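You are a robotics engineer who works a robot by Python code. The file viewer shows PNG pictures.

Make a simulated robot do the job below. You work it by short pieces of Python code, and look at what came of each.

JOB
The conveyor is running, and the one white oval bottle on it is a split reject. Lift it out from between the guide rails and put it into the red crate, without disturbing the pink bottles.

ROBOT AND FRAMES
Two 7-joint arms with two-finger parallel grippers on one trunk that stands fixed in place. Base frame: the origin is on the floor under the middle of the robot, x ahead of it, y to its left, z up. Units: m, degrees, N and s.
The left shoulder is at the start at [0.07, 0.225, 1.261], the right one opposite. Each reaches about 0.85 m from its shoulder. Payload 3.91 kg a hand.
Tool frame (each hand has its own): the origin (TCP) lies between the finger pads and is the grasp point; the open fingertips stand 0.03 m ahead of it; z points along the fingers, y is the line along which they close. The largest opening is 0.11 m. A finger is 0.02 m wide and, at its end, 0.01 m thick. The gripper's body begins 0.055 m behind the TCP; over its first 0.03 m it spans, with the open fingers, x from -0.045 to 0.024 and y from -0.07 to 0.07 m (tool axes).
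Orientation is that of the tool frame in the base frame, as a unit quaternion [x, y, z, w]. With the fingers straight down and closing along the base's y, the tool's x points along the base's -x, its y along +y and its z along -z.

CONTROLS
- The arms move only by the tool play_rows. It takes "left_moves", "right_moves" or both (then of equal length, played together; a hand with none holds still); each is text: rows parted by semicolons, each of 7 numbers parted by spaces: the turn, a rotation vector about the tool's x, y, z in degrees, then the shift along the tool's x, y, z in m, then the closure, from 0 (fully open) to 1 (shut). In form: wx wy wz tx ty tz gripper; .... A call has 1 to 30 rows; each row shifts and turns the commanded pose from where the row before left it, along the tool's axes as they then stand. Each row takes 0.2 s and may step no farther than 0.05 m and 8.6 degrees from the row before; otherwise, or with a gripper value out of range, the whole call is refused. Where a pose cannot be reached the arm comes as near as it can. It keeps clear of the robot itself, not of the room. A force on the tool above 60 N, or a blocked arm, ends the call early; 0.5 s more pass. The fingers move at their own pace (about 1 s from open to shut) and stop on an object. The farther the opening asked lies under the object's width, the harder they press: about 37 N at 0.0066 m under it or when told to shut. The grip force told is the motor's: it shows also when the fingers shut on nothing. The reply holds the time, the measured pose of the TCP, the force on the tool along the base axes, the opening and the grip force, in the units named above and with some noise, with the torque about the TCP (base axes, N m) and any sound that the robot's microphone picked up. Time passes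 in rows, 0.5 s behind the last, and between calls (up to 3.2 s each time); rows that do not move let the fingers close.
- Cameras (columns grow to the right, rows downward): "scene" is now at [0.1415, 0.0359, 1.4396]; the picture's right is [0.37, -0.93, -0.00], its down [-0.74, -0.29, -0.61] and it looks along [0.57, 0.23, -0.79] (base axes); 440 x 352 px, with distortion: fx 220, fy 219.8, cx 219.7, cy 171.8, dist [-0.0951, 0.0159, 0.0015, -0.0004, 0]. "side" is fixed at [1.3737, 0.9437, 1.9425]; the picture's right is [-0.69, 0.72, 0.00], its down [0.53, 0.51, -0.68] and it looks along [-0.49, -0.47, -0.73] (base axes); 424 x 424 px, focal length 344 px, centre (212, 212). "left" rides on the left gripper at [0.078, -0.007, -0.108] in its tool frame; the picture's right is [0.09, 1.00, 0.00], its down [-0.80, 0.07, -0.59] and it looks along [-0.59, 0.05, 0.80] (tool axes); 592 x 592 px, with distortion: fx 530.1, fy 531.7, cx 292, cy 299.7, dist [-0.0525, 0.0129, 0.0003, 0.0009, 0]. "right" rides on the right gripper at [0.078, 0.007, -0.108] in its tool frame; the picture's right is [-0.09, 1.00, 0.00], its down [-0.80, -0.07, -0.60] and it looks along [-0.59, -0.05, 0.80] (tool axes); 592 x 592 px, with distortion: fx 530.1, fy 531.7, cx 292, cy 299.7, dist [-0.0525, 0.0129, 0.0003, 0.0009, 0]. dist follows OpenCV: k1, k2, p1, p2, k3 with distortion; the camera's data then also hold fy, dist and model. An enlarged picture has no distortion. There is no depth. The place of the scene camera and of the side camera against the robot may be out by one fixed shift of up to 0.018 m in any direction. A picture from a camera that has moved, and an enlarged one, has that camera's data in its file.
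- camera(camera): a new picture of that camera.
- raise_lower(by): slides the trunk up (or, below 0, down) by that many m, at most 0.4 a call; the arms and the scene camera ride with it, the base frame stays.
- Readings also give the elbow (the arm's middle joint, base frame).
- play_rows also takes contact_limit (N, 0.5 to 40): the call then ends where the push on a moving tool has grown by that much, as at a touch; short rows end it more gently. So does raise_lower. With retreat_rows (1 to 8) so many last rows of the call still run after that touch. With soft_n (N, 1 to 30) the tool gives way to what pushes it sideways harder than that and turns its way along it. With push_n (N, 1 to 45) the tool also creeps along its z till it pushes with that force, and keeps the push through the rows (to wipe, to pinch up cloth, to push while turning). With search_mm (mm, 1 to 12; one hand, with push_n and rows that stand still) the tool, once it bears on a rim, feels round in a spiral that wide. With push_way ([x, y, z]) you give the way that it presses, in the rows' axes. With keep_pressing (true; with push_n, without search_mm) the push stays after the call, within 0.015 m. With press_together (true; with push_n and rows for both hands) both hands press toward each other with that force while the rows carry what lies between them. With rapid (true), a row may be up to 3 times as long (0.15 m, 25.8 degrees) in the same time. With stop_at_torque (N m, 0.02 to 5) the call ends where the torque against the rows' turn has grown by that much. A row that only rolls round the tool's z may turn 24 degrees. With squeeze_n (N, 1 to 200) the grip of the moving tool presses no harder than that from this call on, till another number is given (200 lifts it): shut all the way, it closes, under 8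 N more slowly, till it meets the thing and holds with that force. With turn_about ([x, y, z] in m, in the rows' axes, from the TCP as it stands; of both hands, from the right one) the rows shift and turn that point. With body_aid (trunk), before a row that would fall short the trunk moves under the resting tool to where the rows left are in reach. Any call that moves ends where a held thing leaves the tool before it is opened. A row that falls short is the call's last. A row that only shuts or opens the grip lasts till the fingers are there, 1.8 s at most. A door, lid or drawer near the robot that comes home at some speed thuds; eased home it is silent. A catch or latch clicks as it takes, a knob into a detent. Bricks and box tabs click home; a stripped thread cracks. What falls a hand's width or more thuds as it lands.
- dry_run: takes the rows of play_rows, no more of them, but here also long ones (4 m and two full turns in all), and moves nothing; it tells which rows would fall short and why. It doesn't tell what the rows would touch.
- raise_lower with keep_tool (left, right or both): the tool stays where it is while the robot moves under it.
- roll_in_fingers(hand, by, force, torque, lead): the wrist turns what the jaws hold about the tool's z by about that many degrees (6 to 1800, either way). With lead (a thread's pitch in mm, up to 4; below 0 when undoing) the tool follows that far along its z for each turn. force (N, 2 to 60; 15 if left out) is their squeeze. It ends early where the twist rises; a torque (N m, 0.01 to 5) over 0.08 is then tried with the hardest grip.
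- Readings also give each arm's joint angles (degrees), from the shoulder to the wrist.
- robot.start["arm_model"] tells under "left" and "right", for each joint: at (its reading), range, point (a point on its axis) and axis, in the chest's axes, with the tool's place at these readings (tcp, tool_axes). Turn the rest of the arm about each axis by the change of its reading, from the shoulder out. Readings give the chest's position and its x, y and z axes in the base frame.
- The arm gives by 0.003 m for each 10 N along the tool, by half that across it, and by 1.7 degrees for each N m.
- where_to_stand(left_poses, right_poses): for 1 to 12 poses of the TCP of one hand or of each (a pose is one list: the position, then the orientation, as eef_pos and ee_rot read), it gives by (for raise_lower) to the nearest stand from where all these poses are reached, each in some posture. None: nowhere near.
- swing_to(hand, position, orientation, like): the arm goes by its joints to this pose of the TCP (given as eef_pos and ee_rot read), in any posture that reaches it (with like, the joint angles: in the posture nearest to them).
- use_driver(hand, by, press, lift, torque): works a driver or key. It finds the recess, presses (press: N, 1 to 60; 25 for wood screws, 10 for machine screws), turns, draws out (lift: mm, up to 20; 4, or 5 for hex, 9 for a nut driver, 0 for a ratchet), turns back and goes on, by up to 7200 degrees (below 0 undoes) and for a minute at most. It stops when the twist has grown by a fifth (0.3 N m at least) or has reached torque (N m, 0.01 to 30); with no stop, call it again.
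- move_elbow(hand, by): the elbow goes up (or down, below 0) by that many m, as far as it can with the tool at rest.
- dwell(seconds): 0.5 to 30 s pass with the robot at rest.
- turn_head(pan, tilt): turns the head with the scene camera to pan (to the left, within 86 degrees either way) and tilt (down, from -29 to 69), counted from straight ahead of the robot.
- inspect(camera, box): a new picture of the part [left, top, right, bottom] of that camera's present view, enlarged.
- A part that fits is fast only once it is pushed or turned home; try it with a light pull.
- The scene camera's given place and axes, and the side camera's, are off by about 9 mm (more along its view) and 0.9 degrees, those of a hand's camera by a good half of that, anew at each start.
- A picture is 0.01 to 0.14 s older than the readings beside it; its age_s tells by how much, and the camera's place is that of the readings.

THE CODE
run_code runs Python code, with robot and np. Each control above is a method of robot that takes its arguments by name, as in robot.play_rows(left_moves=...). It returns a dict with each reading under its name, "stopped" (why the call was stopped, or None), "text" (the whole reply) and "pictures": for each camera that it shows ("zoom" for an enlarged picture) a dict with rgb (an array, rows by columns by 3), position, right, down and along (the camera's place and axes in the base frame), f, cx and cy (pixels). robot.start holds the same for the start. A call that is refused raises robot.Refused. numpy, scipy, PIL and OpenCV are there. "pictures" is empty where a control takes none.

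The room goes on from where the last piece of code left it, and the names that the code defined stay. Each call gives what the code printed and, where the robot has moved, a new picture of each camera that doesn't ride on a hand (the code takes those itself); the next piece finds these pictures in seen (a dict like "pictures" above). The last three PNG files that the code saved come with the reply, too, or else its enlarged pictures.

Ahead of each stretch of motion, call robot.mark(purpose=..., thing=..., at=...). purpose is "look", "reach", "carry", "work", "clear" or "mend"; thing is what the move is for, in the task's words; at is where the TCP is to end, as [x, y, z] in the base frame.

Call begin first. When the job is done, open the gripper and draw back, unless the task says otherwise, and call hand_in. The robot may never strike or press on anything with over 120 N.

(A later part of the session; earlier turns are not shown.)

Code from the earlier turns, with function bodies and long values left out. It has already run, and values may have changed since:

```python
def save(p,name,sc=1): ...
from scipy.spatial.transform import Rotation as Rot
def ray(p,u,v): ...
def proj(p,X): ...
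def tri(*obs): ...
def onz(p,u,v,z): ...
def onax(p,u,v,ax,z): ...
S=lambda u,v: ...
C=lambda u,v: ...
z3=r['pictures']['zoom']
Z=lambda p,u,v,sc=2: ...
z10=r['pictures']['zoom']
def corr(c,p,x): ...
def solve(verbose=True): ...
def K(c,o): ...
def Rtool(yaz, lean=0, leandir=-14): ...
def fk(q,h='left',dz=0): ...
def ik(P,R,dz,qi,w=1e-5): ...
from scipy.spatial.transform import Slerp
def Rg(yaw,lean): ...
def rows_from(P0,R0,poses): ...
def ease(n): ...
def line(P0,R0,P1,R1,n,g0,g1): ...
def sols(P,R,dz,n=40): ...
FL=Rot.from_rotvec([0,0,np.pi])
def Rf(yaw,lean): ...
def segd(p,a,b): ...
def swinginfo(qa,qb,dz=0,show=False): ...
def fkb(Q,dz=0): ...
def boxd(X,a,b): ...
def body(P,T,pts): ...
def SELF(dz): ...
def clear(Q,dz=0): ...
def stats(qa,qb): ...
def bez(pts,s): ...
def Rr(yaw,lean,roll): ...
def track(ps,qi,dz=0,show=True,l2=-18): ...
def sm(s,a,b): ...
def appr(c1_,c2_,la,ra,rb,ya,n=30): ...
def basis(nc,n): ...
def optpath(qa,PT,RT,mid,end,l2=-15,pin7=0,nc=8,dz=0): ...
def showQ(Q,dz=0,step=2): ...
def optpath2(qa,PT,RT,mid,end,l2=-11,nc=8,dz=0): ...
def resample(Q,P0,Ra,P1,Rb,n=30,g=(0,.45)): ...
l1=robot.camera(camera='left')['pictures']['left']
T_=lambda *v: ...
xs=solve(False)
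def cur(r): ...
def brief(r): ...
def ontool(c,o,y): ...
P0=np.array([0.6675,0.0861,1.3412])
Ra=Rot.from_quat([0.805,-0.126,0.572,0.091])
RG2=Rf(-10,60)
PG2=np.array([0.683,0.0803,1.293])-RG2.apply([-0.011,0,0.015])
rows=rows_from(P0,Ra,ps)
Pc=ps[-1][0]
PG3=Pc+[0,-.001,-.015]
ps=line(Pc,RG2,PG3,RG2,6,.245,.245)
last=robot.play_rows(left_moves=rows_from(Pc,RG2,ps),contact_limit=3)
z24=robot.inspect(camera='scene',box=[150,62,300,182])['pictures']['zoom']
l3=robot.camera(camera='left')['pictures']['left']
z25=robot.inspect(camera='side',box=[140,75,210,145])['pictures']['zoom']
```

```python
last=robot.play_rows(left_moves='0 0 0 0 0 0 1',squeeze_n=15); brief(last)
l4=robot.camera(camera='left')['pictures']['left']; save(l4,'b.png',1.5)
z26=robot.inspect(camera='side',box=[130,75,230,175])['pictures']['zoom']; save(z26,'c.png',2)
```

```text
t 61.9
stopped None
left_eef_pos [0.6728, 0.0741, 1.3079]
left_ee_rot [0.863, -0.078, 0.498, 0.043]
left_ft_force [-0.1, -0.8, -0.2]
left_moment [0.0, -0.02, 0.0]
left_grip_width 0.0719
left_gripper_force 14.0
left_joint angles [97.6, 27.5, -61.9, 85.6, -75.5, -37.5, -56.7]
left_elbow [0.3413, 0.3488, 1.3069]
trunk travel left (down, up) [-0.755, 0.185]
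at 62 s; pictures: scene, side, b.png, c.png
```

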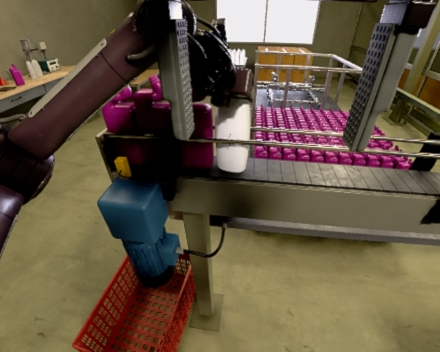

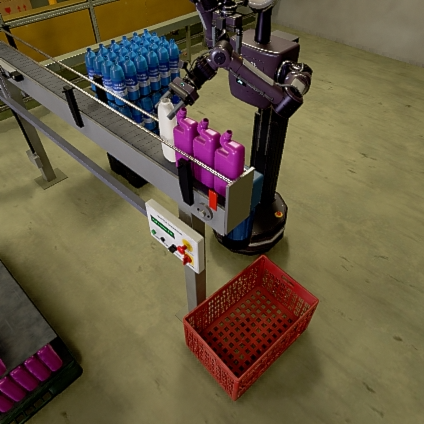

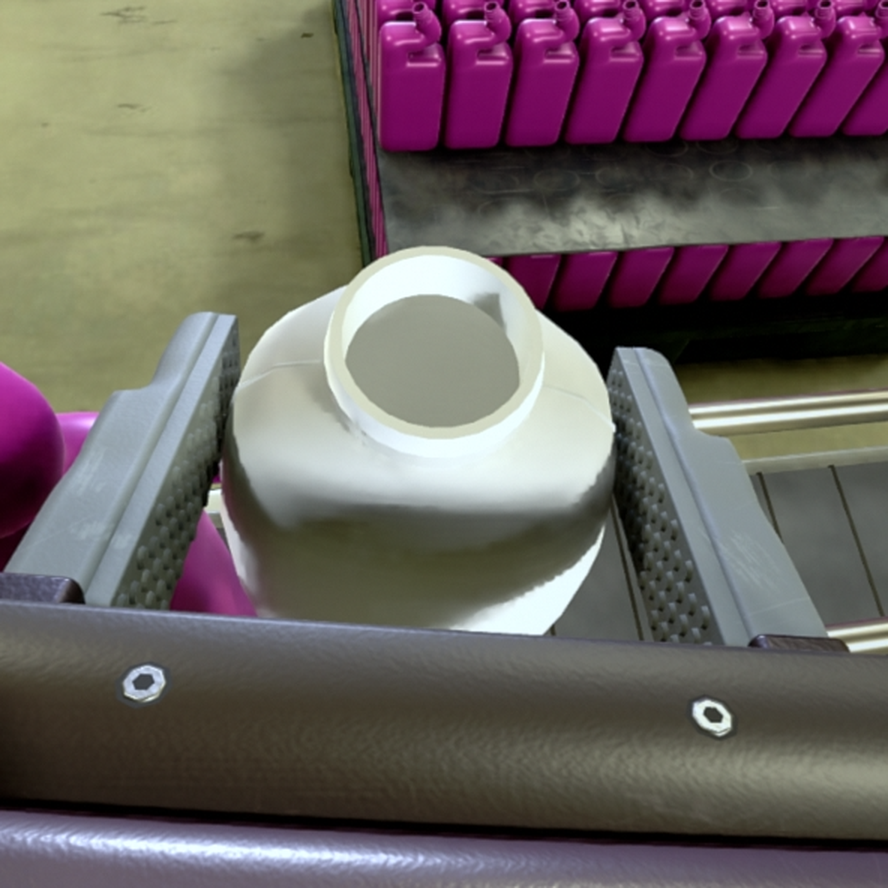

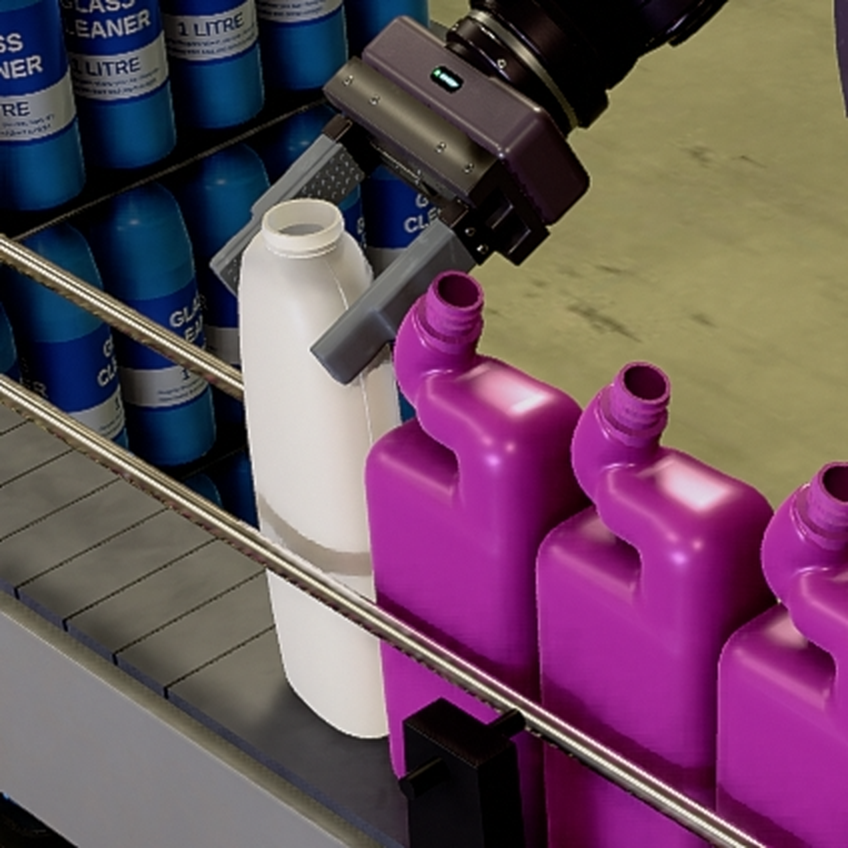

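```python
PD=np.array([0.66,0.57,0.225])
robot.mark(purpose='carry',thing='white oval bottle',at=[float(v) for v in PD])
P1=PG3+[.002,-.012,.025]
ps=[(bez([PG3,PG3+[0,-.002,.012],P1],s),RG2,1) for s in ease(5)]
last=robot.play_rows(left_moves=rows_from(PG3,RG2,ps)); brief(last); Pc=P1
l5=robot.camera(camera='left')['pictures']['left']; save(l5,'b.png',1.5)
z27=robot.inspect(camera='side',box=[130,75,230,175])['pictures']['zoom']; save(z27,'c.png',2)
z28=robot.inspect(camera='scene',box=[150,62,300,182])['pictures']['zoom']; save(z28,'a.png',2)
```

```text
t 64.1
stopped stopped in row 5 (left hand): the held thing left the tool; the commanded pose is now the measured one
left_eef_pos [0.6766, 0.0621, 1.332]
left_ee_rot [0.862, -0.077, 0.499, 0.043]
left_ft_force [0.5, 0.1, 0.3]
left_moment [-0.03, 0.01, -0.04]
left_grip_width 0.0704
left_gripper_force 0.1
left_joint angles [101.9, 24.6, -63.5, 81.2, -76.3, -35.5, -56.3]
left_elbow [0.3448, 0.3314, 1.3261]
trunk travel left (down, up) [-0.754, 0.186]
stopped in row 5 (left hand): the held thing left the tool; the commanded pose is now the measured one
at 65 s; pictures: scene, side, b.png, c.png, a.png
```

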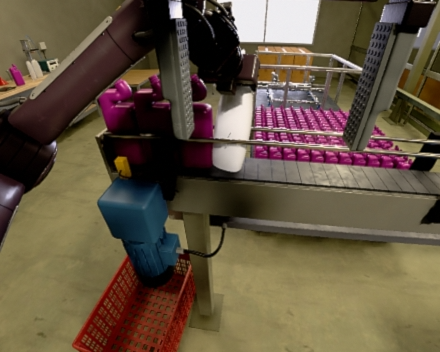

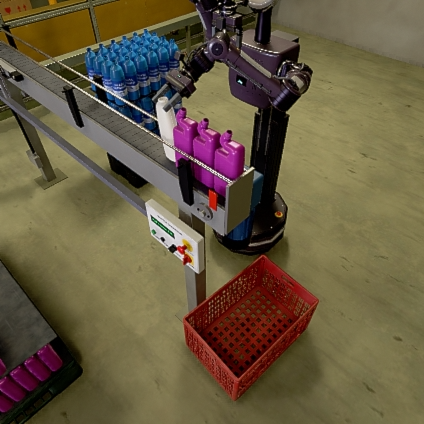

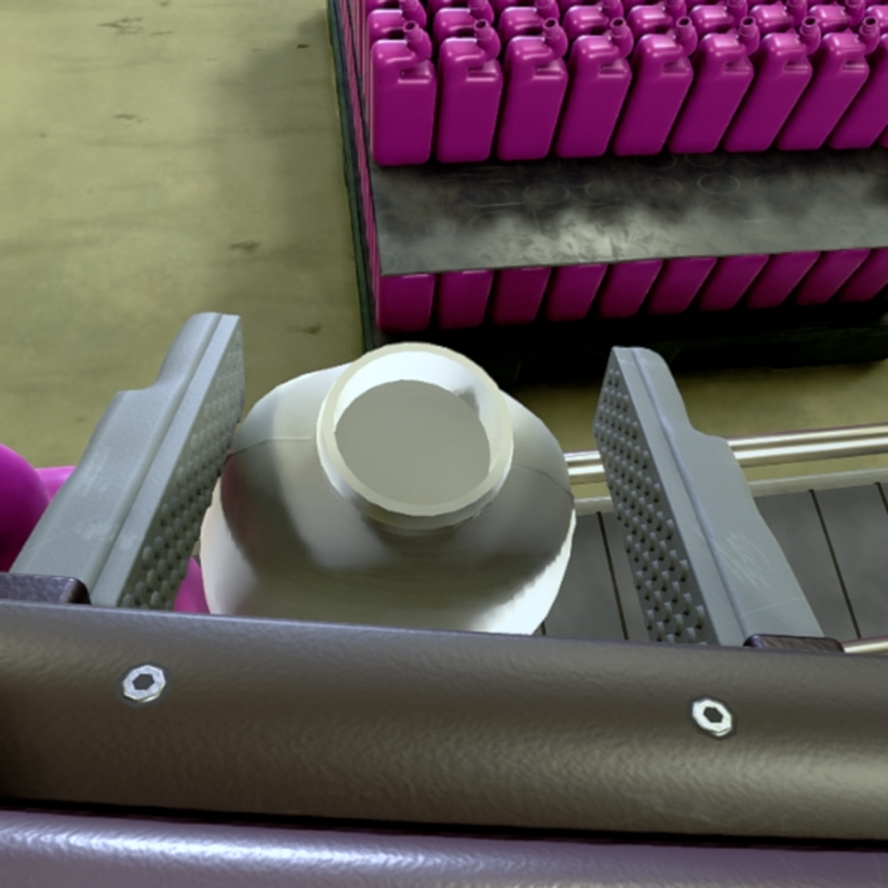

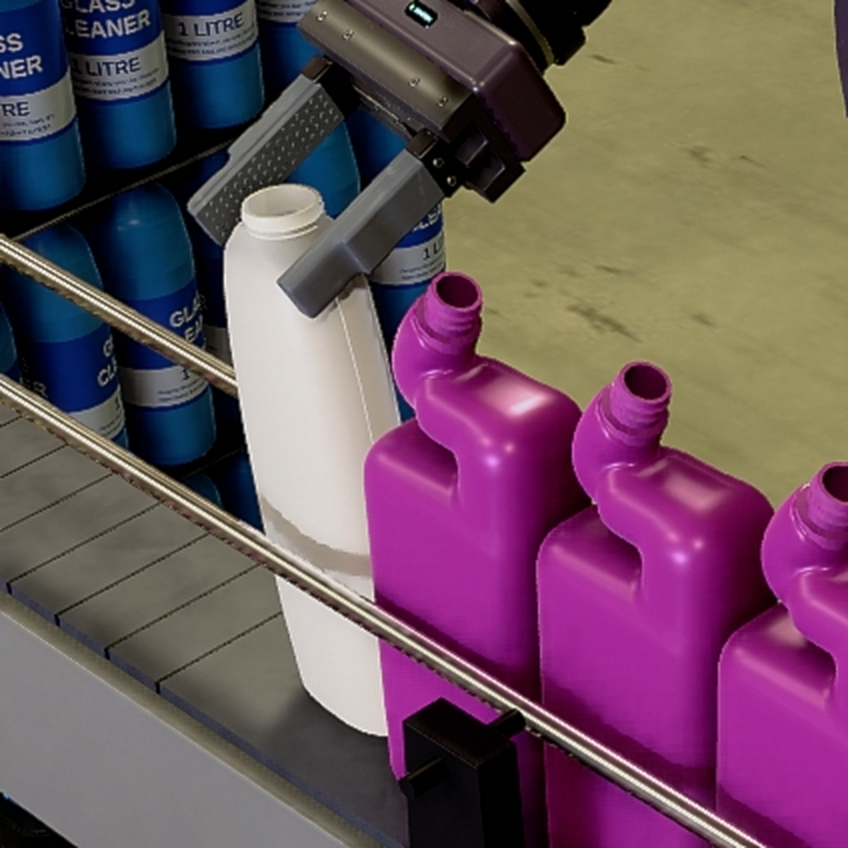

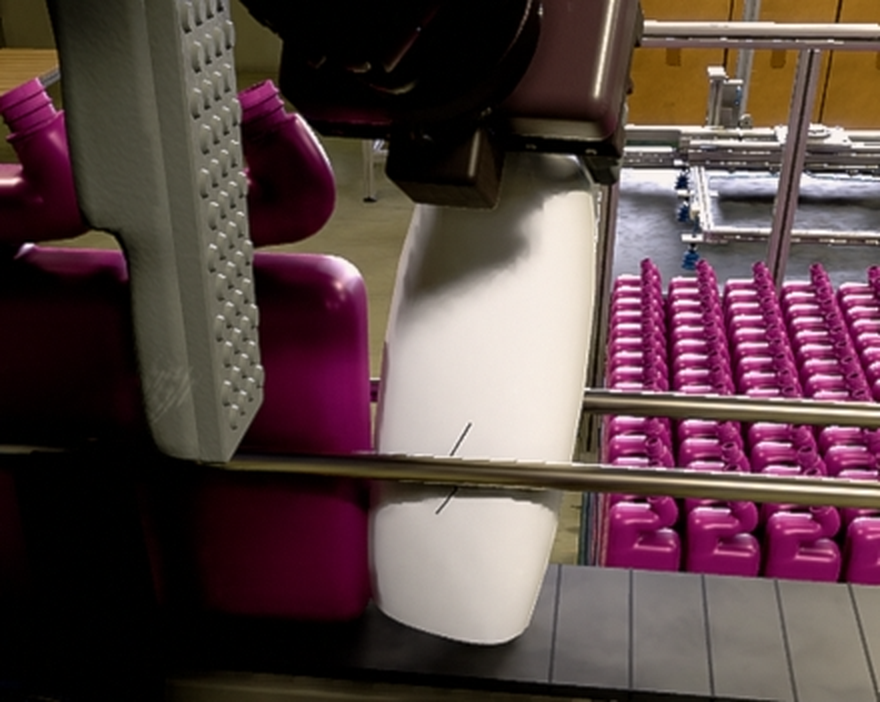

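```python
last=robot.dwell(seconds=2); print(last['text'])
z29=robot.inspect(camera='scene',box=[185,115,275,187])['pictures']['zoom']; save(z29,'a.png',2)
l6=robot.camera(camera='left')['pictures']['left']; save(l6,'b.png',1.5)
z30=robot.inspect(camera='side',box=[120,90,200,170])['pictures']['zoom']; save(z30,'c.png',2)
# rails: lines along y seen from two sides
def rail(*obs):
    A=[];b=[]
    for o in obs:
        O,d=ray(*o); n=np.array([d[2],-d[0]]); n/=np.linalg.norm(n); A.append(n); b.append(n@O[[0,2]])
    s=np.linalg.lstsq(np.array(A),np.array(b),rcond=None)[0]; return s,np.array(A)@s-b
print('near',rail(K('scene',Z(z10,540,383)),K('side',Z(z3,200,327)),K('left',Z(l1,800,594,1.5))))
print('far',rail(K('scene',Z(z10,640,326)),K('side',Z(z3,300,574)),K('left',Z(l1,560,488,1.5)),K('left',Z(l5,585,466,1.5))))
```

```text
t: 70.1
left_eef_pos: [0.676, 0.0634, 1.3327]
left_ee_rot: [0.862, -0.078, 0.498, 0.042]
left_ft_force: [0.4, 0.5, 3.0]
left_mean force: [0.42, 0.27, 2.51]
left_moment: [0.06, -0.03, 0.0]
left_grip_width: 0.0609
left_gripper_force: 13.2
left_joint angles: [102.0, 24.6, -63.5, 81.1, -76.3, -35.5, -56.4]
left_elbow: [0.3448, 0.3314, 1.3261]
right_eef_pos: [0.3079, 0.0133, 1.4135]
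right_ee_rot: [0.0, 1.0, -0.001, -0.001]
right_ft_force: [-0.4, -0.6, 0.2]
right_mean force: [0.02, -0.02, -0.02]
right_moment: [0.0, 0.01, 0.02]
right_grip_width: 0.1099
right_gripper_force: 0.1
right_joint angles: [158.0, 11.0, -118.6, 83.5, 79.3, 115.0, -42.8]
right_elbow: [0.1902, -0.264, 1.5306]
trunk travel left (down, up): [-0.754, 0.186]
chest position: [0.0054, -0.0007, 1.2591]
chest axes: [[1.0, 0.0, -0.0037], [0.0, 1.0, -0.0005], [0.0037, 0.0005, 1.0]]
head pan, tilt: [8.0, 35.9]
near (array([0.6464, 1.196 ]), array([-0.0005, -0.0004,  0.0006]))
far (array([0.724 , 1.1971]), array([-0.    , -0.0001, -0.0005,  0.0005]))
at 70 s; pictures: scene, side, a.png, b.png, c.png
```

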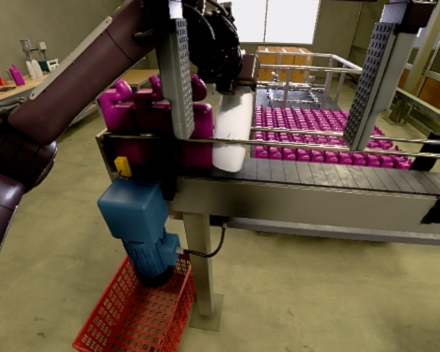

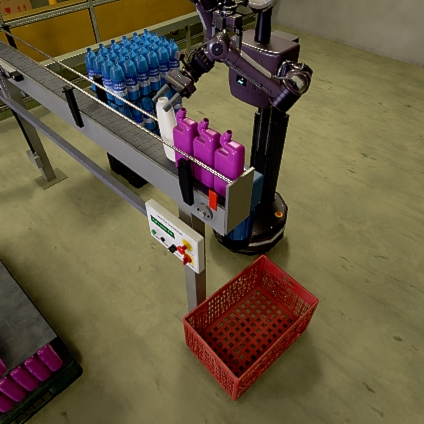

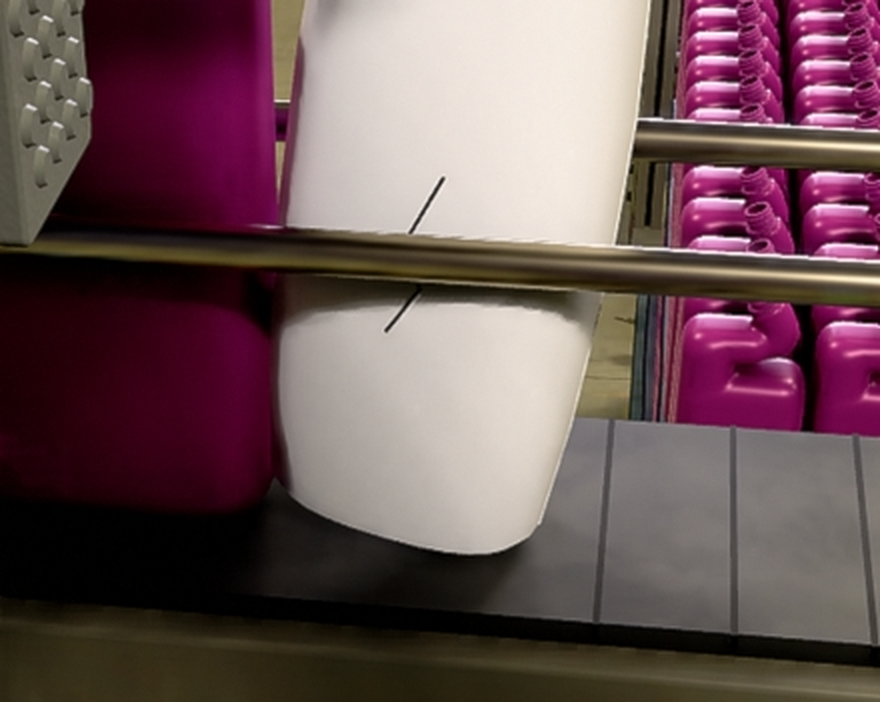

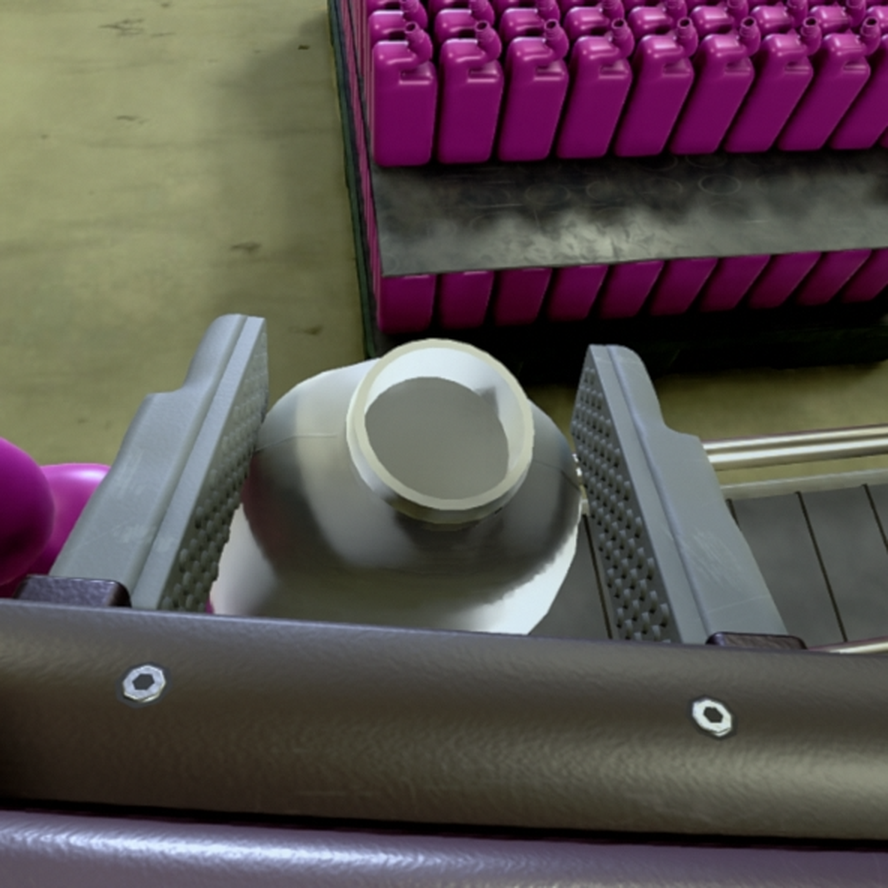

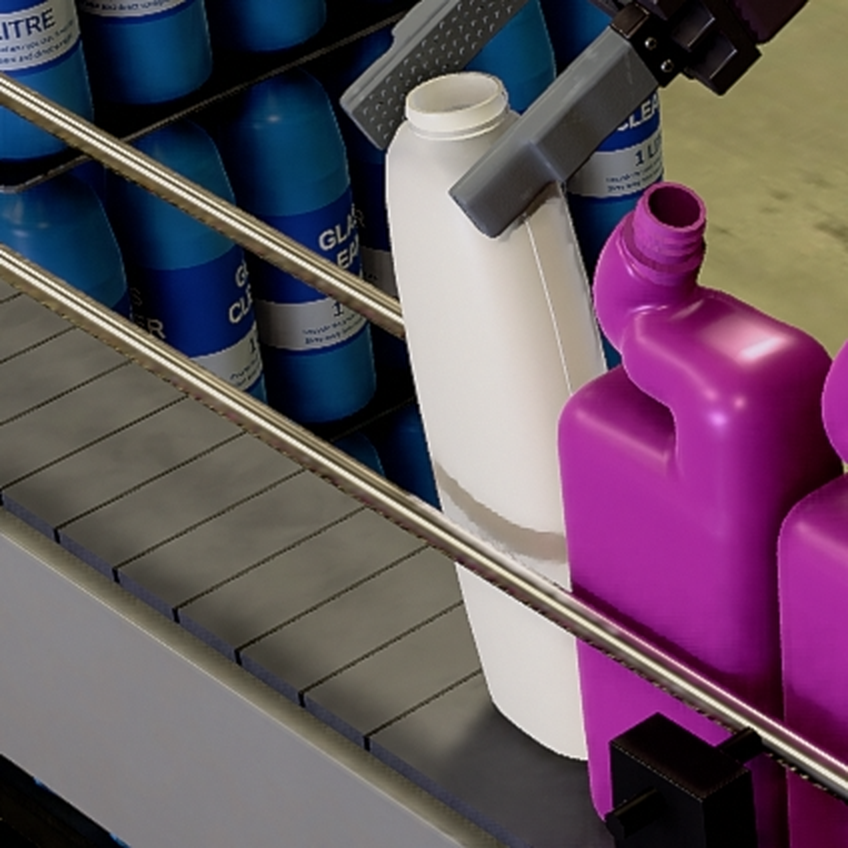

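```python
Pm,Rm=cur(last); qn=np.array(last['left_joint angles'])
PU=Pm+[0,.018,0]
for dz in (0.10,0.14,0.18):
    for beta in (0,3,6):
        RT=Rtool(-10,beta,-10); D=np.array([0,0,dz])
        Pg=np.array([0.683,0.082,1.30]); Pa=Pg+[-.085*np.sin(np.radians(beta)),0,.085]
        Ra_=Rtool(-10,beta+8,-10)
        Pl=np.array([0.655,0.07,1.435]); Rl=Rtool(-4,9,-4)
        ps=[(PU,Rm,.3),(Pa-D,Ra_,.3),(Pg-D,RT,.3),(Pg-D+[-.008,-.012,.04],Rtool(-4,5,-4),.3),(Pl-D,Rl,.3)]
        t=robot.dry_run(left_moves=rows_from(Pm,Rm,ps))['text']
        q,e=ik(Pg-[.004,.001,0],RT,dz,np.array([75,-10,0,35,0,-100,-85.]))
        print(dz,beta,q.round(),round(e,4),t[:200])
```

```text
0.1 0 [  93.  -11.   18.   16.  -45. -115.  -46.] 0.0 left hand would fall short: row 2, 3, 4, 5 (row 2: the arm would meet the other arm; short by 0.016 m and 33.0 degrees; the last pose is in reach with the trunk moved by 0.15 m; with body_aid the robo
0.1 3 [  93.  -11.   21.   15.  -56. -115.  -36.] 0.0 left hand would fall short: row 2, 3, 4, 5 (row 2: the arm would meet the other arm; short by 0.01 m and 22.0 degrees; the last pose is in reach with the trunk moved by 0.15 m; with body_aid the robot
0.1 6 [  78.  -13.   -3.   43.    0. -115.  -87.] 0.0106 left hand would fall short: row 2, 3, 4, 5 (row 2: joint 3 at its end (1 is at the shoulder); short by 0.004 m and 10.0 degrees; the last pose is in reach with the trunk moved by 0.15 m; with body_aid
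0.14 0 [  86.  -12.   18.   20.  -50. -115.  -42.] 0.0 left hand would fall short: row 2, 3, 4, 5 (row 2: joint 3 at its end (1 is at the shoulder); short by 0.019 m and 22.0 degrees; the last pose is in reach with the trunk moved by 0.1 m; with body_aid 
0.14 3 [  74.  -13.   -4.   44.    0. -115.  -87.] 0.0053 left hand would fall short: row 2, 3, 4, 5 (row 2: joint 3 at its end (1 is at the shoulder); short by 0.008 m and 10.0 degrees; the last pose is in reach with the trunk moved by 0.1 m; with body_aid 
0.14 6 [  70.  -12.   -5.   51.    0. -115.  -87.] 0.0026 left hand would fall short: row 3, 4, 5 (row 3: joint 3 at its end (1 is at the shoulder); short by 0.043 m and 4.0 degrees; the last pose is in reach with the trunk moved by 0.1 m; with body_aid the 
0.18 0 [  70.  -13.   -2.   43.   -6. -114.  -82.] 0.0 left hand would fall short: row 2, 3, 4, 5 (row 2: joint 3 at its end (1 is at the shoulder); short by 0.017 m and 13.0 degrees; the last pose is in reach with the trunk moved by 0.05 m; with body_aid
0.18 3 [  67.  -12.   -4.   49.   -2. -114.  -85.] 0.0 left hand would fall short: row 3, 4, 5 (row 3: joint 3 at its end (1 is at the shoulder); short by 0.062 m and 6.0 degrees; the last pose is in reach with the trunk moved by 0.05 m; with body_aid the
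0.18 6 [  65.  -12.   -5.   53.   -2. -113.  -85.] 0.0 left hand would fall short: row 4, 5 (row 4: joint 3 at its end (1 is at the shoulder); short by 0.045 m and 6.0 degrees; the last pose is in reach with the trunk moved by 0.05 m; with body_aid the ro
at 70 s; pictures: scene, side
```

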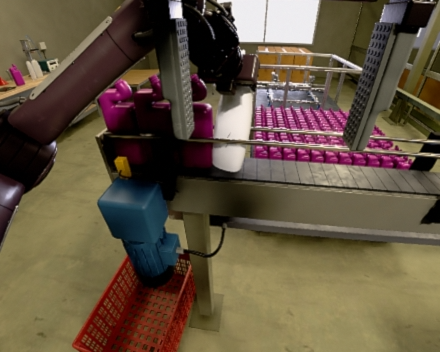

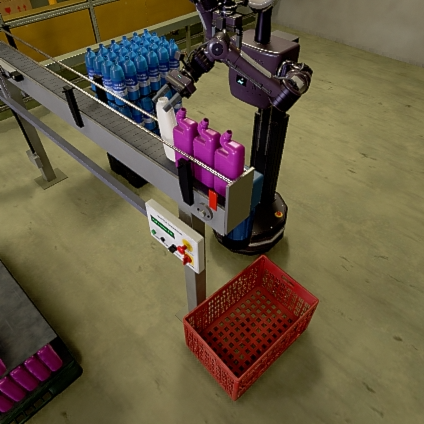

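```python
def Rb(psi,gam,beta,flip=False):
    # closing azimuth psi; gam tips the fingers upstream about the closing axis; beta tips them away from the robot
    R=Rot.from_rotvec([0,-np.radians(beta),0])*Rtool(psi,gam,psi-90)
    return R*FL if flip else R
for dz in (0.14,0.18):
  for gam in (12,20,28):
    for psi,beta in ((0,0),(0,3),(-8,3)):
        RT=Rb(psi,gam,beta); D=np.array([0,0,dz])
        Pg=np.array([0.683,0.088,1.31]); Pa=Pg+[-.003,0,.07]
        Pl=np.array([0.665,0.075,1.44])
        ps=[(PU,Rm,.3),(Pa-D,Rb(psi,gam,beta+4),.3),(Pg-D,RT,.3),(Pg-D+[-.004,-.012,.04],Rb(0,gam,3),.3),(Pl-D,Rb(0,gam,6),.3)]
        t=robot.dry_run(left_moves=rows_from(Pm,Rm,ps))['text']
        q,e=ik(Pg-[.004,.001,0],RT,dz,np.array([115,0,-140,35,-20,60,20.]))
        print(dz,gam,psi,beta,q.round(),round(e,4),t[:150])
print(Rb(0,20,3).as_matrix())
z31=robot.inspect(camera='side',box=[140,30,260,150])['pictures']['zoom']; save(z31,'c.png',2)
z32=robot.inspect(camera='scene',box=[130,0,290,128])['pictures']['zoom']; save(z32,'a.png',2)
print((proj(corr('side',z31,xs),[l6['position']])+.5)*2-.5,(proj(corr('scene',z32,xs),[l6['position']])+.5)*2-.5)
```

```text
0.14 12 0 0 [ 117.   -5. -147.   33.  -58.   72.   51.] 0.0094 left hand would fall short: row 2, 3, 4, 5 (row 2: joint 3 at its end (1 is at the shoulder); short by 0.02 m and 26.0 degrees; another posture of the
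0.14 12 0 3 [ 117.   -5. -147.   33.  -59.   71.   50.] 0.0016 left hand would fall short: row 2, 3, 4, 5 (row 2: joint 3 at its end (1 is at the shoulder); short by 0.011 m and 13.0 degrees; another posture of th
0.14 12 -8 3 [ 117.   -5. -147.   33.  -59.   71.   42.] 0.0062 left hand would fall short: row 2, 3, 4, 5 (row 2: joint 3 at its end (1 is at the shoulder); short by 0.013 m and 16.0 degrees; another posture of th
0.14 20 0 0 [ 116.   -1. -145.   34.  -50.   76.   56.] 0.0 left hand would fall short: row 5 (row 5: joint 3 at its end (1 is at the shoulder); short by 0.021 m and 1.0 degrees; another posture of the arm reac
0.14 20 0 3 [ 117.    2. -140.   38.  -54.   68.   53.] 0.0 left hand would fall short: row 5 (row 5: joint 3 at its end (1 is at the shoulder); short by 0.022 m and 1.0 degrees; another posture of the arm reac
0.14 20 -8 3 [ 117.   -1. -146.   36.  -48.   75.   50.] 0.0 left hand would fall short: row 5 (row 5: joint 3 at its end (1 is at the shoulder); short by 0.012 m and 0.0 degrees; another posture of the arm reac
0.14 28 0 0 [ 115.    5. -136.   36.  -52.   72.   54.] 0.0 every row is in reach
0.14 28 0 3 [ 116.    8. -132.   41.  -52.   65.   53.] 0.0 every row is in reach
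0.14 28 -8 3 [ 115.    4. -139.   36.  -47.   75.   49.] 0.0 every row is in reach
0.18 12 0 0 [ 112.   -5. -147.   32.  -58.   70.   50.] 0.0033 left hand would fall short: row 2, 3, 5 (row 2: joint 3 at its end (1 is at the shoulder); short by 0.008 m and 7.0 degrees; another posture of the ar
0.18 12 0 3 [ 115.   -3. -144.   38.  -55.   64.   54.] 0.0 left hand would fall short: row 5 (row 5: joint 3 at its end (1 is at the shoulder); short by 0.091 m and 2.0 degrees; another posture of the arm reac
0.18 12 -8 3 [ 113.   -6. -147.   32.  -58.   70.   42.] 0.0001 left hand would fall short: row 5 (row 5: joint 3 at its end (1 is at the shoulder); short by 0.068 m and 2.0 degrees; another posture of the arm reac
0.18 20 0 0 [ 113.    1. -141.   36.  -52.   69.   54.] 0.0 every row is in reach
0.18 20 0 3 [ 114.    4. -136.   42.  -53.   61.   54.] 0.0 every row is in reach
0.18 20 -8 3 [ 114.    1. -142.   38.  -49.   69.   49.] 0.0 every row is in reach
0.18 28 0 0 [ 111.    7. -133.   39.  -51.   66.   53.] 0.0 every row is in reach
0.18 28 0 3 [ 113.   10. -129.   45.  -50.   60.   54.] 0.0 every row is in reach
0.18 28 -8 3 [ 112.    6. -136.   39.  -47.   69.   48.] 0.0 every row is in reach
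[[ 0.0179  0.9986  0.0492]
 [ 0.9397  0.     -0.342 ]
 [-0.3416  0.0523 -0.9384]]
[[260.9039 222.9011]] [[536.8934 131.7457]]
at 70 s; pictures: scene, side, c.png, a.png
```

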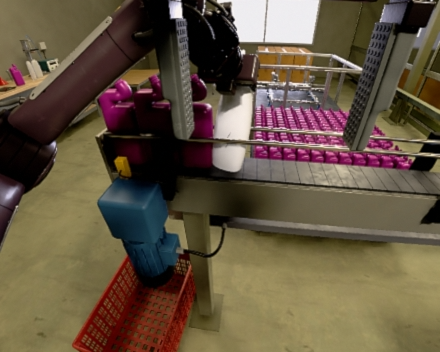

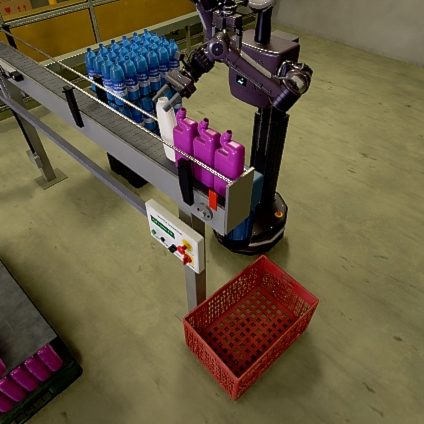

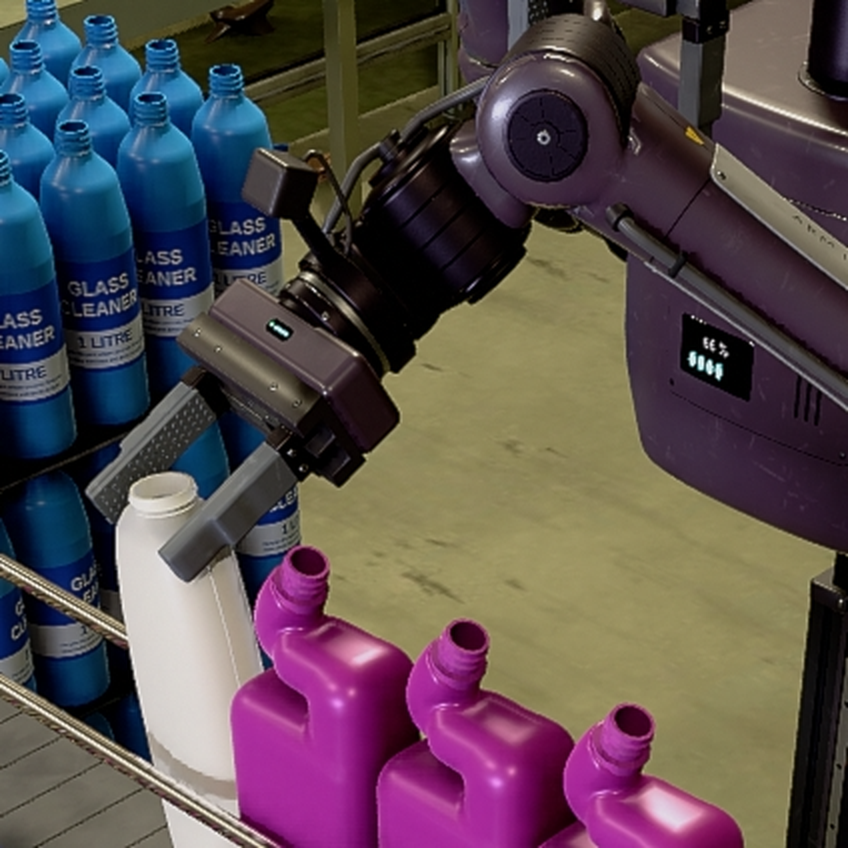

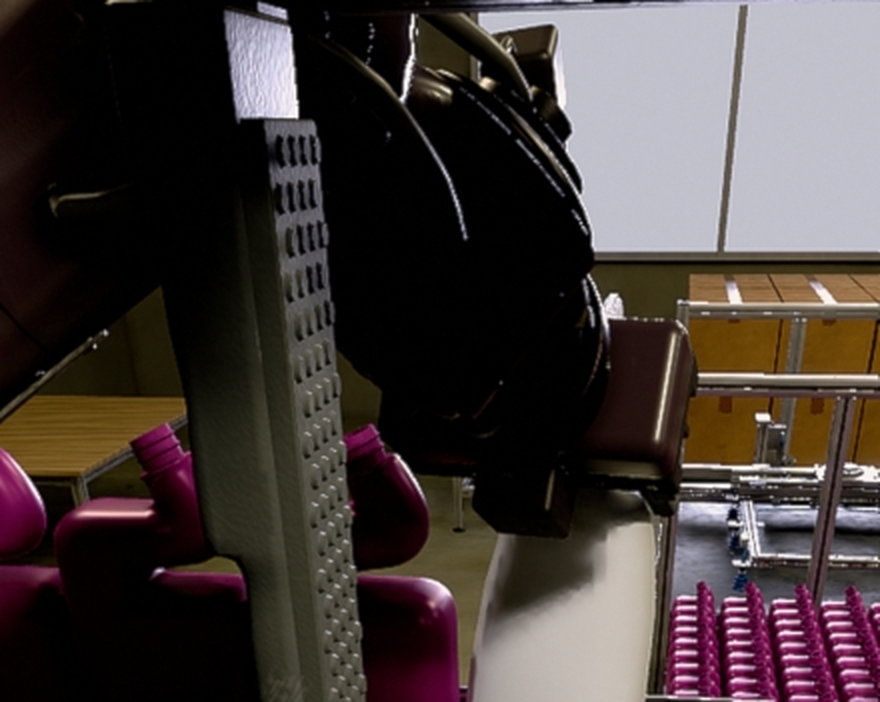

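```python
Pm,Rm=cur(last)
robot.mark(purpose='mend',thing='white oval bottle',at=[0.683,0.089,1.30])
o=[(0,.001,0,.40),(0,.004,0,.35),(-.001,.008,0,.35),(-.001,.012,.001,.35),(-.001,.015,.002,.35),(-.001,.016,.006,.35),(-.001,.016,.018,.35),(-.001,.016,.038,.35),(-.001,.018,.058,.3),(-.001,.02,.07,.25)]
ps=[(Pm+np.array(v[:3]),Rm,v[3]) for v in o]
rows=rows_from(Pm,Rm,ps); print(robot.dry_run(left_moves=rows)['text'])
last=robot.play_rows(left_moves=rows); brief(last)
z33=robot.inspect(camera='side',box=[130,65,240,175])['pictures']['zoom']; save(z33,'c.png',2)
z34=robot.inspect(camera='scene',box=[150,62,300,182])['pictures']['zoom']; save(z34,'a.png',2)
l7=robot.camera(camera='left')['pictures']['left']; save(l7,'b.png',1.5)
```

```text
every row is in reach
t 73.4
stopped None
left_eef_pos [0.6768, 0.0847, 1.4028]
left_ee_rot [0.863, -0.077, 0.498, 0.043]
left_ft_force [0.5, 0.3, -0.3]
left_moment [-0.03, 0.03, 0.0]
left_grip_width 0.082
left_gripper_force 0.1
left_joint angles [116.2, 24.8, -72.2, 73.1, -76.2, -22.7, -56.6]
left_elbow [0.3196, 0.3288, 1.3897]
trunk travel left (down, up) [-0.754, 0.186]
at 73 s; pictures: scene, side, c.png, a.png, b.png
```

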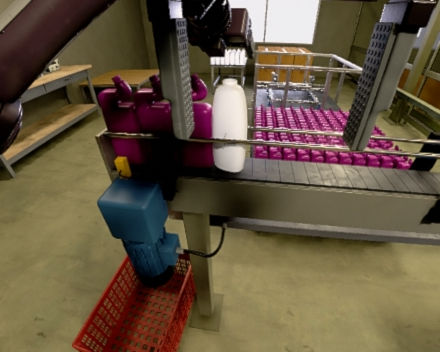

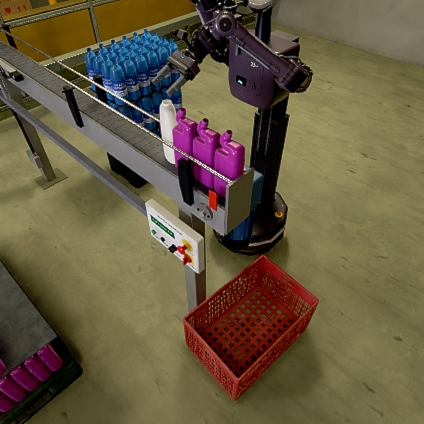

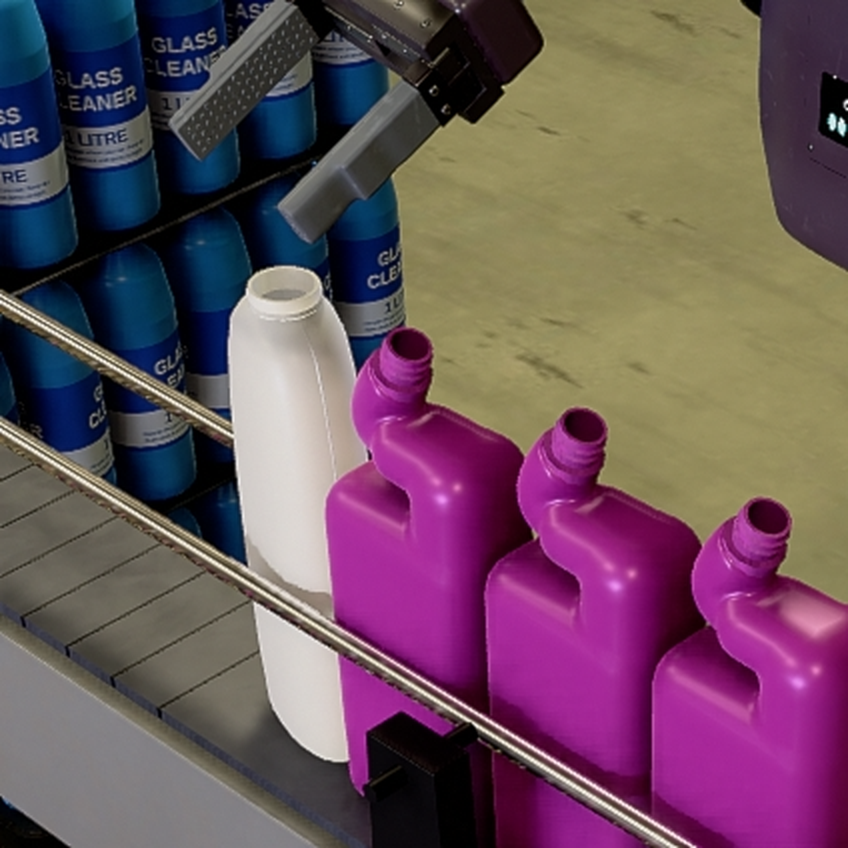

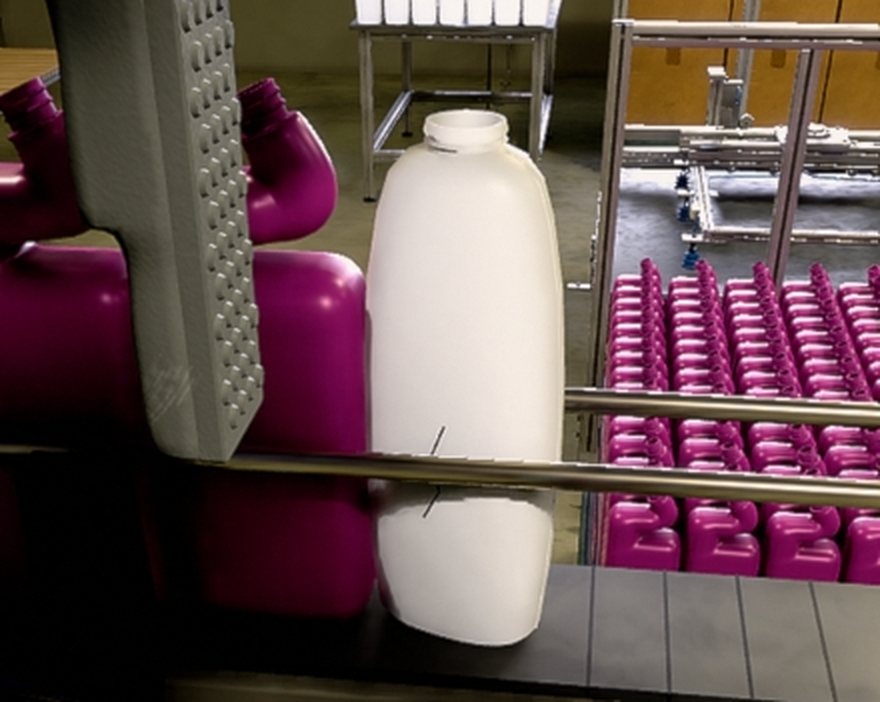

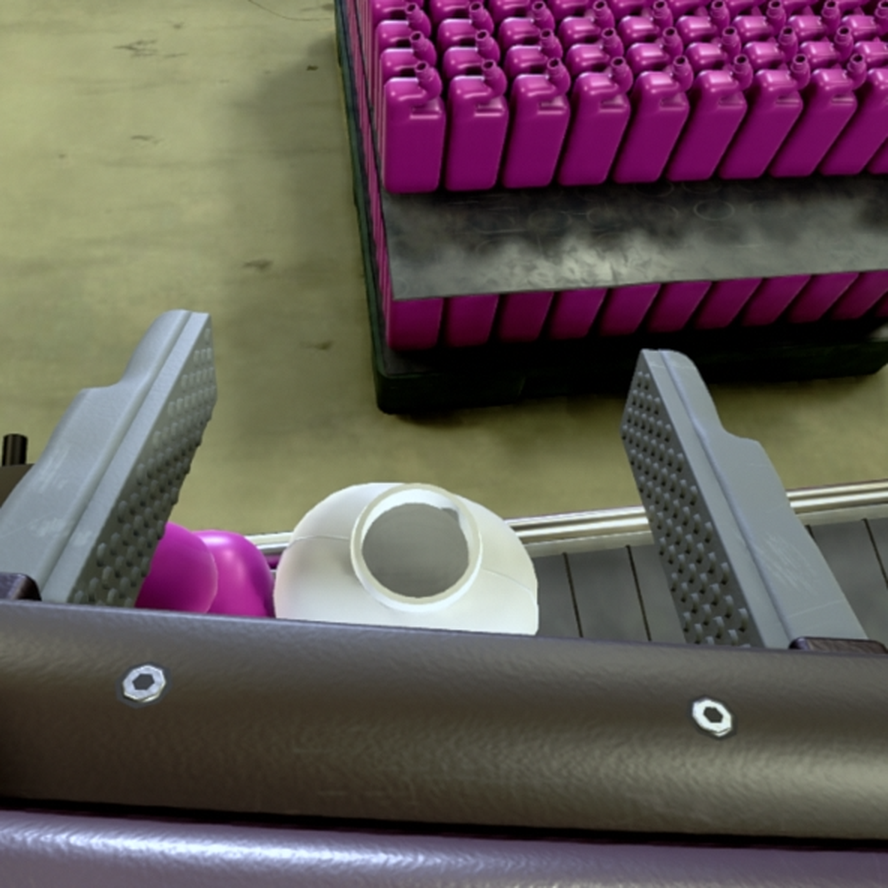

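```python
Pm,Rm=cur(last)
print('neck',tri(K('side',Z(z33,284,287)),K('scene',Z(z34,466,119)),K('left',Z(l7,417,543,1.5))))
for n,q in (('p1',(407,347)),('p2',(583,426)),('p3',(768,516))): print(n,onz(*K('side',Z(z33,*q)),1.342))
D=np.array([0,0,.18])
Pg=np.array([0.683,0.089,1.30]); Rgb=Rb(-6,20,2)
plan=[(Pm,Rm),(np.array([.68,.089,1.39]),Rb(-6,20,5)),(Pg,Rgb),(Pg+[0,-.012,.04],Rb(-2,20,2)),(np.array([.67,.075,1.44]),Rb(0,20,5)),(np.array([.55,.13,1.445]),Rb(5,20,2)),(np.array([.50,.55,1.42]),Rb(35,20,0)),(np.array([.50,.55,1.0]),Rb(35,20,0))]
t=robot.dry_run(left_moves=rows_from(Pm,Rm,[(p-D,R,.25) for p,R in plan]))['text']; print(t)
if t.startswith('every'):
    last=robot.raise_lower(by=0.18,keep_tool='left'); brief(last)
```

```text
neck (array([0.6837, 0.082 , 1.3333]), [0.0004, 0.0006, 0.0004])
p1 [0.6906 0.1699 1.342 ]
p2 [0.6828 0.2674 1.342 ]
p3 [0.6788 0.3656 1.342 ]
left hand would fall short: row 7, 8 (row 7: joint 3, 5 at its end (1 is at the shoulder); short by 0.147 m and 10.0 degrees; another posture of the arm reaches the last pose; with body_aid the robot looks for a place from which the rows are in reach)
at 73 s; pictures: scene, side
```

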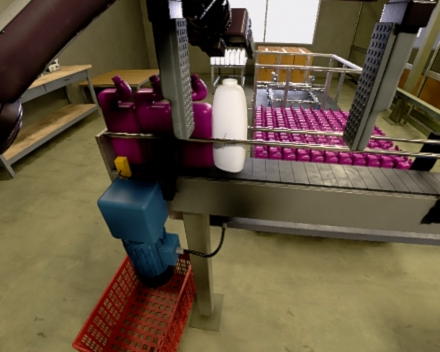

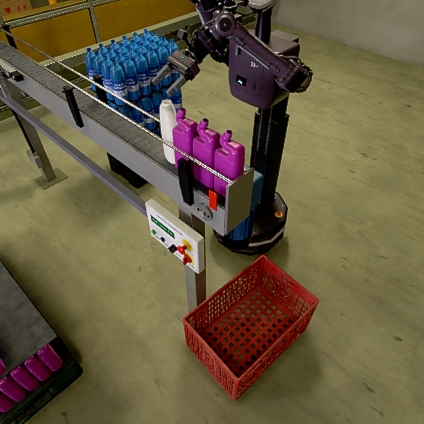

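```python
ok=[]
for psi in (55,70,85,100):
    for x in (0.50,0.46):
        pl=plan[:5]+[(np.array([.55,.13,1.445]),Rb(15,20,2)),(np.array([x,.36,1.40]),Rb(psi*.7,20,0)),(np.array([x,.55,1.33]),Rb(psi,20,0)),(np.array([x,.55,1.0]),Rb(psi,20,0))]
        t=robot.dry_run(left_moves=rows_from(Pm,Rm,[(p-D,R,.25) for p,R in pl]))['text']; print(psi,x,t[:150])
        if t.startswith('every'): ok.append((psi,x))
if ok:
    last=robot.raise_lower(by=0.18,keep_tool='left'); brief(last)
```

```text
55 0.5 every row is in reach
55 0.46 left hand would fall short: row 8, 9 (row 8: joint 3, 5 at its end (1 is at the shoulder); short by 0.167 m and 13.0 degrees; another posture of the a
70 0.5 every row is in reach
70 0.46 left hand would fall short: row 8, 9 (row 8: joint 3, 5 at its end (1 is at the shoulder); short by 0.164 m and 17.0 degrees; another posture of the a
85 0.5 every row is in reach
85 0.46 left hand would fall short: row 8, 9 (row 8: joint 1, 3, 5 at its end (1 is at the shoulder); short by 0.164 m and 20.0 degrees; another posture of th
100 0.5 every row is in reach
100 0.46 left hand would fall short: row 8, 9 (row 8: joint 1, 3, 5 at its end (1 is at the shoulder); short by 0.166 m and 25.0 degrees; another posture of th
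t 76.6
stopped None
left_eef_pos [0.6755, 0.0845, 1.4031]
left_ee_rot [0.863, -0.078, 0.497, 0.043]
left_ft_force [0.5, 0.0, 0.6]
left_moment [0.06, 0.01, 0.02]
left_grip_width 0.082
left_gripper_force 0.0
left_joint angles [98.4, 35.7, -79.9, 94.7, -59.8, -35.0, -53.5]
left_elbow [0.3213, 0.3822, 1.4815]
trunk travel left (down, up) [-0.934, 0.006]
at 77 s; pictures: scene, side
```

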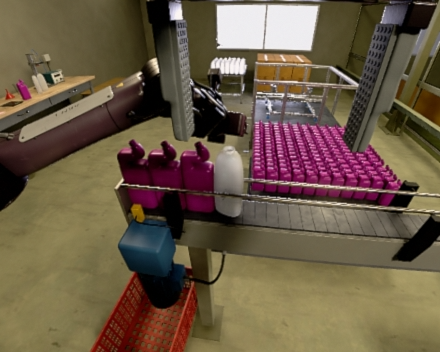

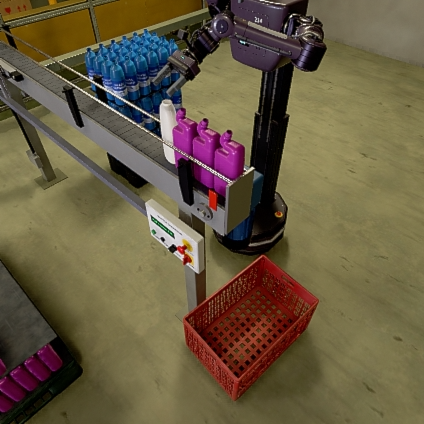

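```python
Pm,Rm=cur(last)
Pg=np.array([0.683,0.089,1.30]); Rgb=Rb(-7,20,2)
Pa=np.array([0.6825,0.089,1.365]); Raa=Rb(-7,20,3)
print(np.degrees((Rm.inv()*Raa).magnitude()))
n=18; sl=Slerp([0,1],Rot.concatenate([Rm,Raa])); ps=[]
v=np.ones(n); v[[0,-1]]=.35; v[[1,-2]]=.7; tt=np.cumsum(v)/v.sum()
for i,s in enumerate(tt):
    s=min(s,1); P=Pm+(Pa-Pm)*s; P[2]=Pm[2]+(Pa[2]-Pm[2])*sm((i+1)/n,.45,1); ps.append((P,sl(s),.2))
print('lowest tip',[round(min((P+R.apply([a,b,.03]))[2] for a in(-.01,.01) for b in(-.055,.055)),3) for P,R,g in ps])
rest=[(Pg,Rgb),(Pg+[0,-.012,.04],Rb(-2,20,2)),(np.array([.67,.075,1.44]),Rb(0,20,5)),(np.array([.55,.13,1.445]),Rb(15,20,2)),(np.array([.52,.36,1.40]),Rb(38,20,0)),(np.array([.52,.55,1.33]),Rb(55,20,0)),(np.array([.50,.55,1.0]),Rb(55,20,0))]
t=robot.dry_run(left_moves=rows_from(Pm,Rm,ps+[(p,R,.2) for p,R in rest]))['text']; print(t)
if t.startswith('every'):
    last=robot.play_rows(left_moves=rows_from(Pm,Rm,ps)); brief(last)
    z35=robot.inspect(camera='side',box=[130,55,240,165])['pictures']['zoom']; save(z35,'c.png',2)
    z36=robot.inspect(camera='scene',box=[140,90,290,210])['pictures']['zoom']; save(z36,'a.png',2)
    l8=robot.camera(camera='left')['pictures']['left']; save(l8,'b.png',1.5)
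```

```text
114.72233486459768
lowest tip [np.float64(1.378), np.float64(1.374), np.float64(1.37), np.float64(1.366), np.float64(1.362), np.float64(1.36), np.float64(1.357), np.float64(1.356), np.float64(1.354), np.float64(1.352), np.float64(1.348), np.float64(1.345), np.float64(1.341), np.float64(1.336), np.float64(1.333), np.float64(1.331), np.float64(1.33), np.float64(1.331)]
every row is in reach
t 81.9
stopped None
left_eef_pos [0.6845, 0.0893, 1.3654]
left_ee_rot [0.74, 0.65, -0.11, 0.135]
left_ft_force [0.7, -0.3, -0.7]
left_moment [-0.02, 0.01, -0.05]
left_grip_width 0.0884
left_gripper_force 0.0
left_joint angles [119.0, -0.3, -145.4, 36.3, -48.4, 75.6, 51.1]
left_elbow [0.3383, 0.2111, 1.569]
trunk travel left (down, up) [-0.934, 0.006]
at 82 s; pictures: scene, side, c.png, a.png, b.png
```

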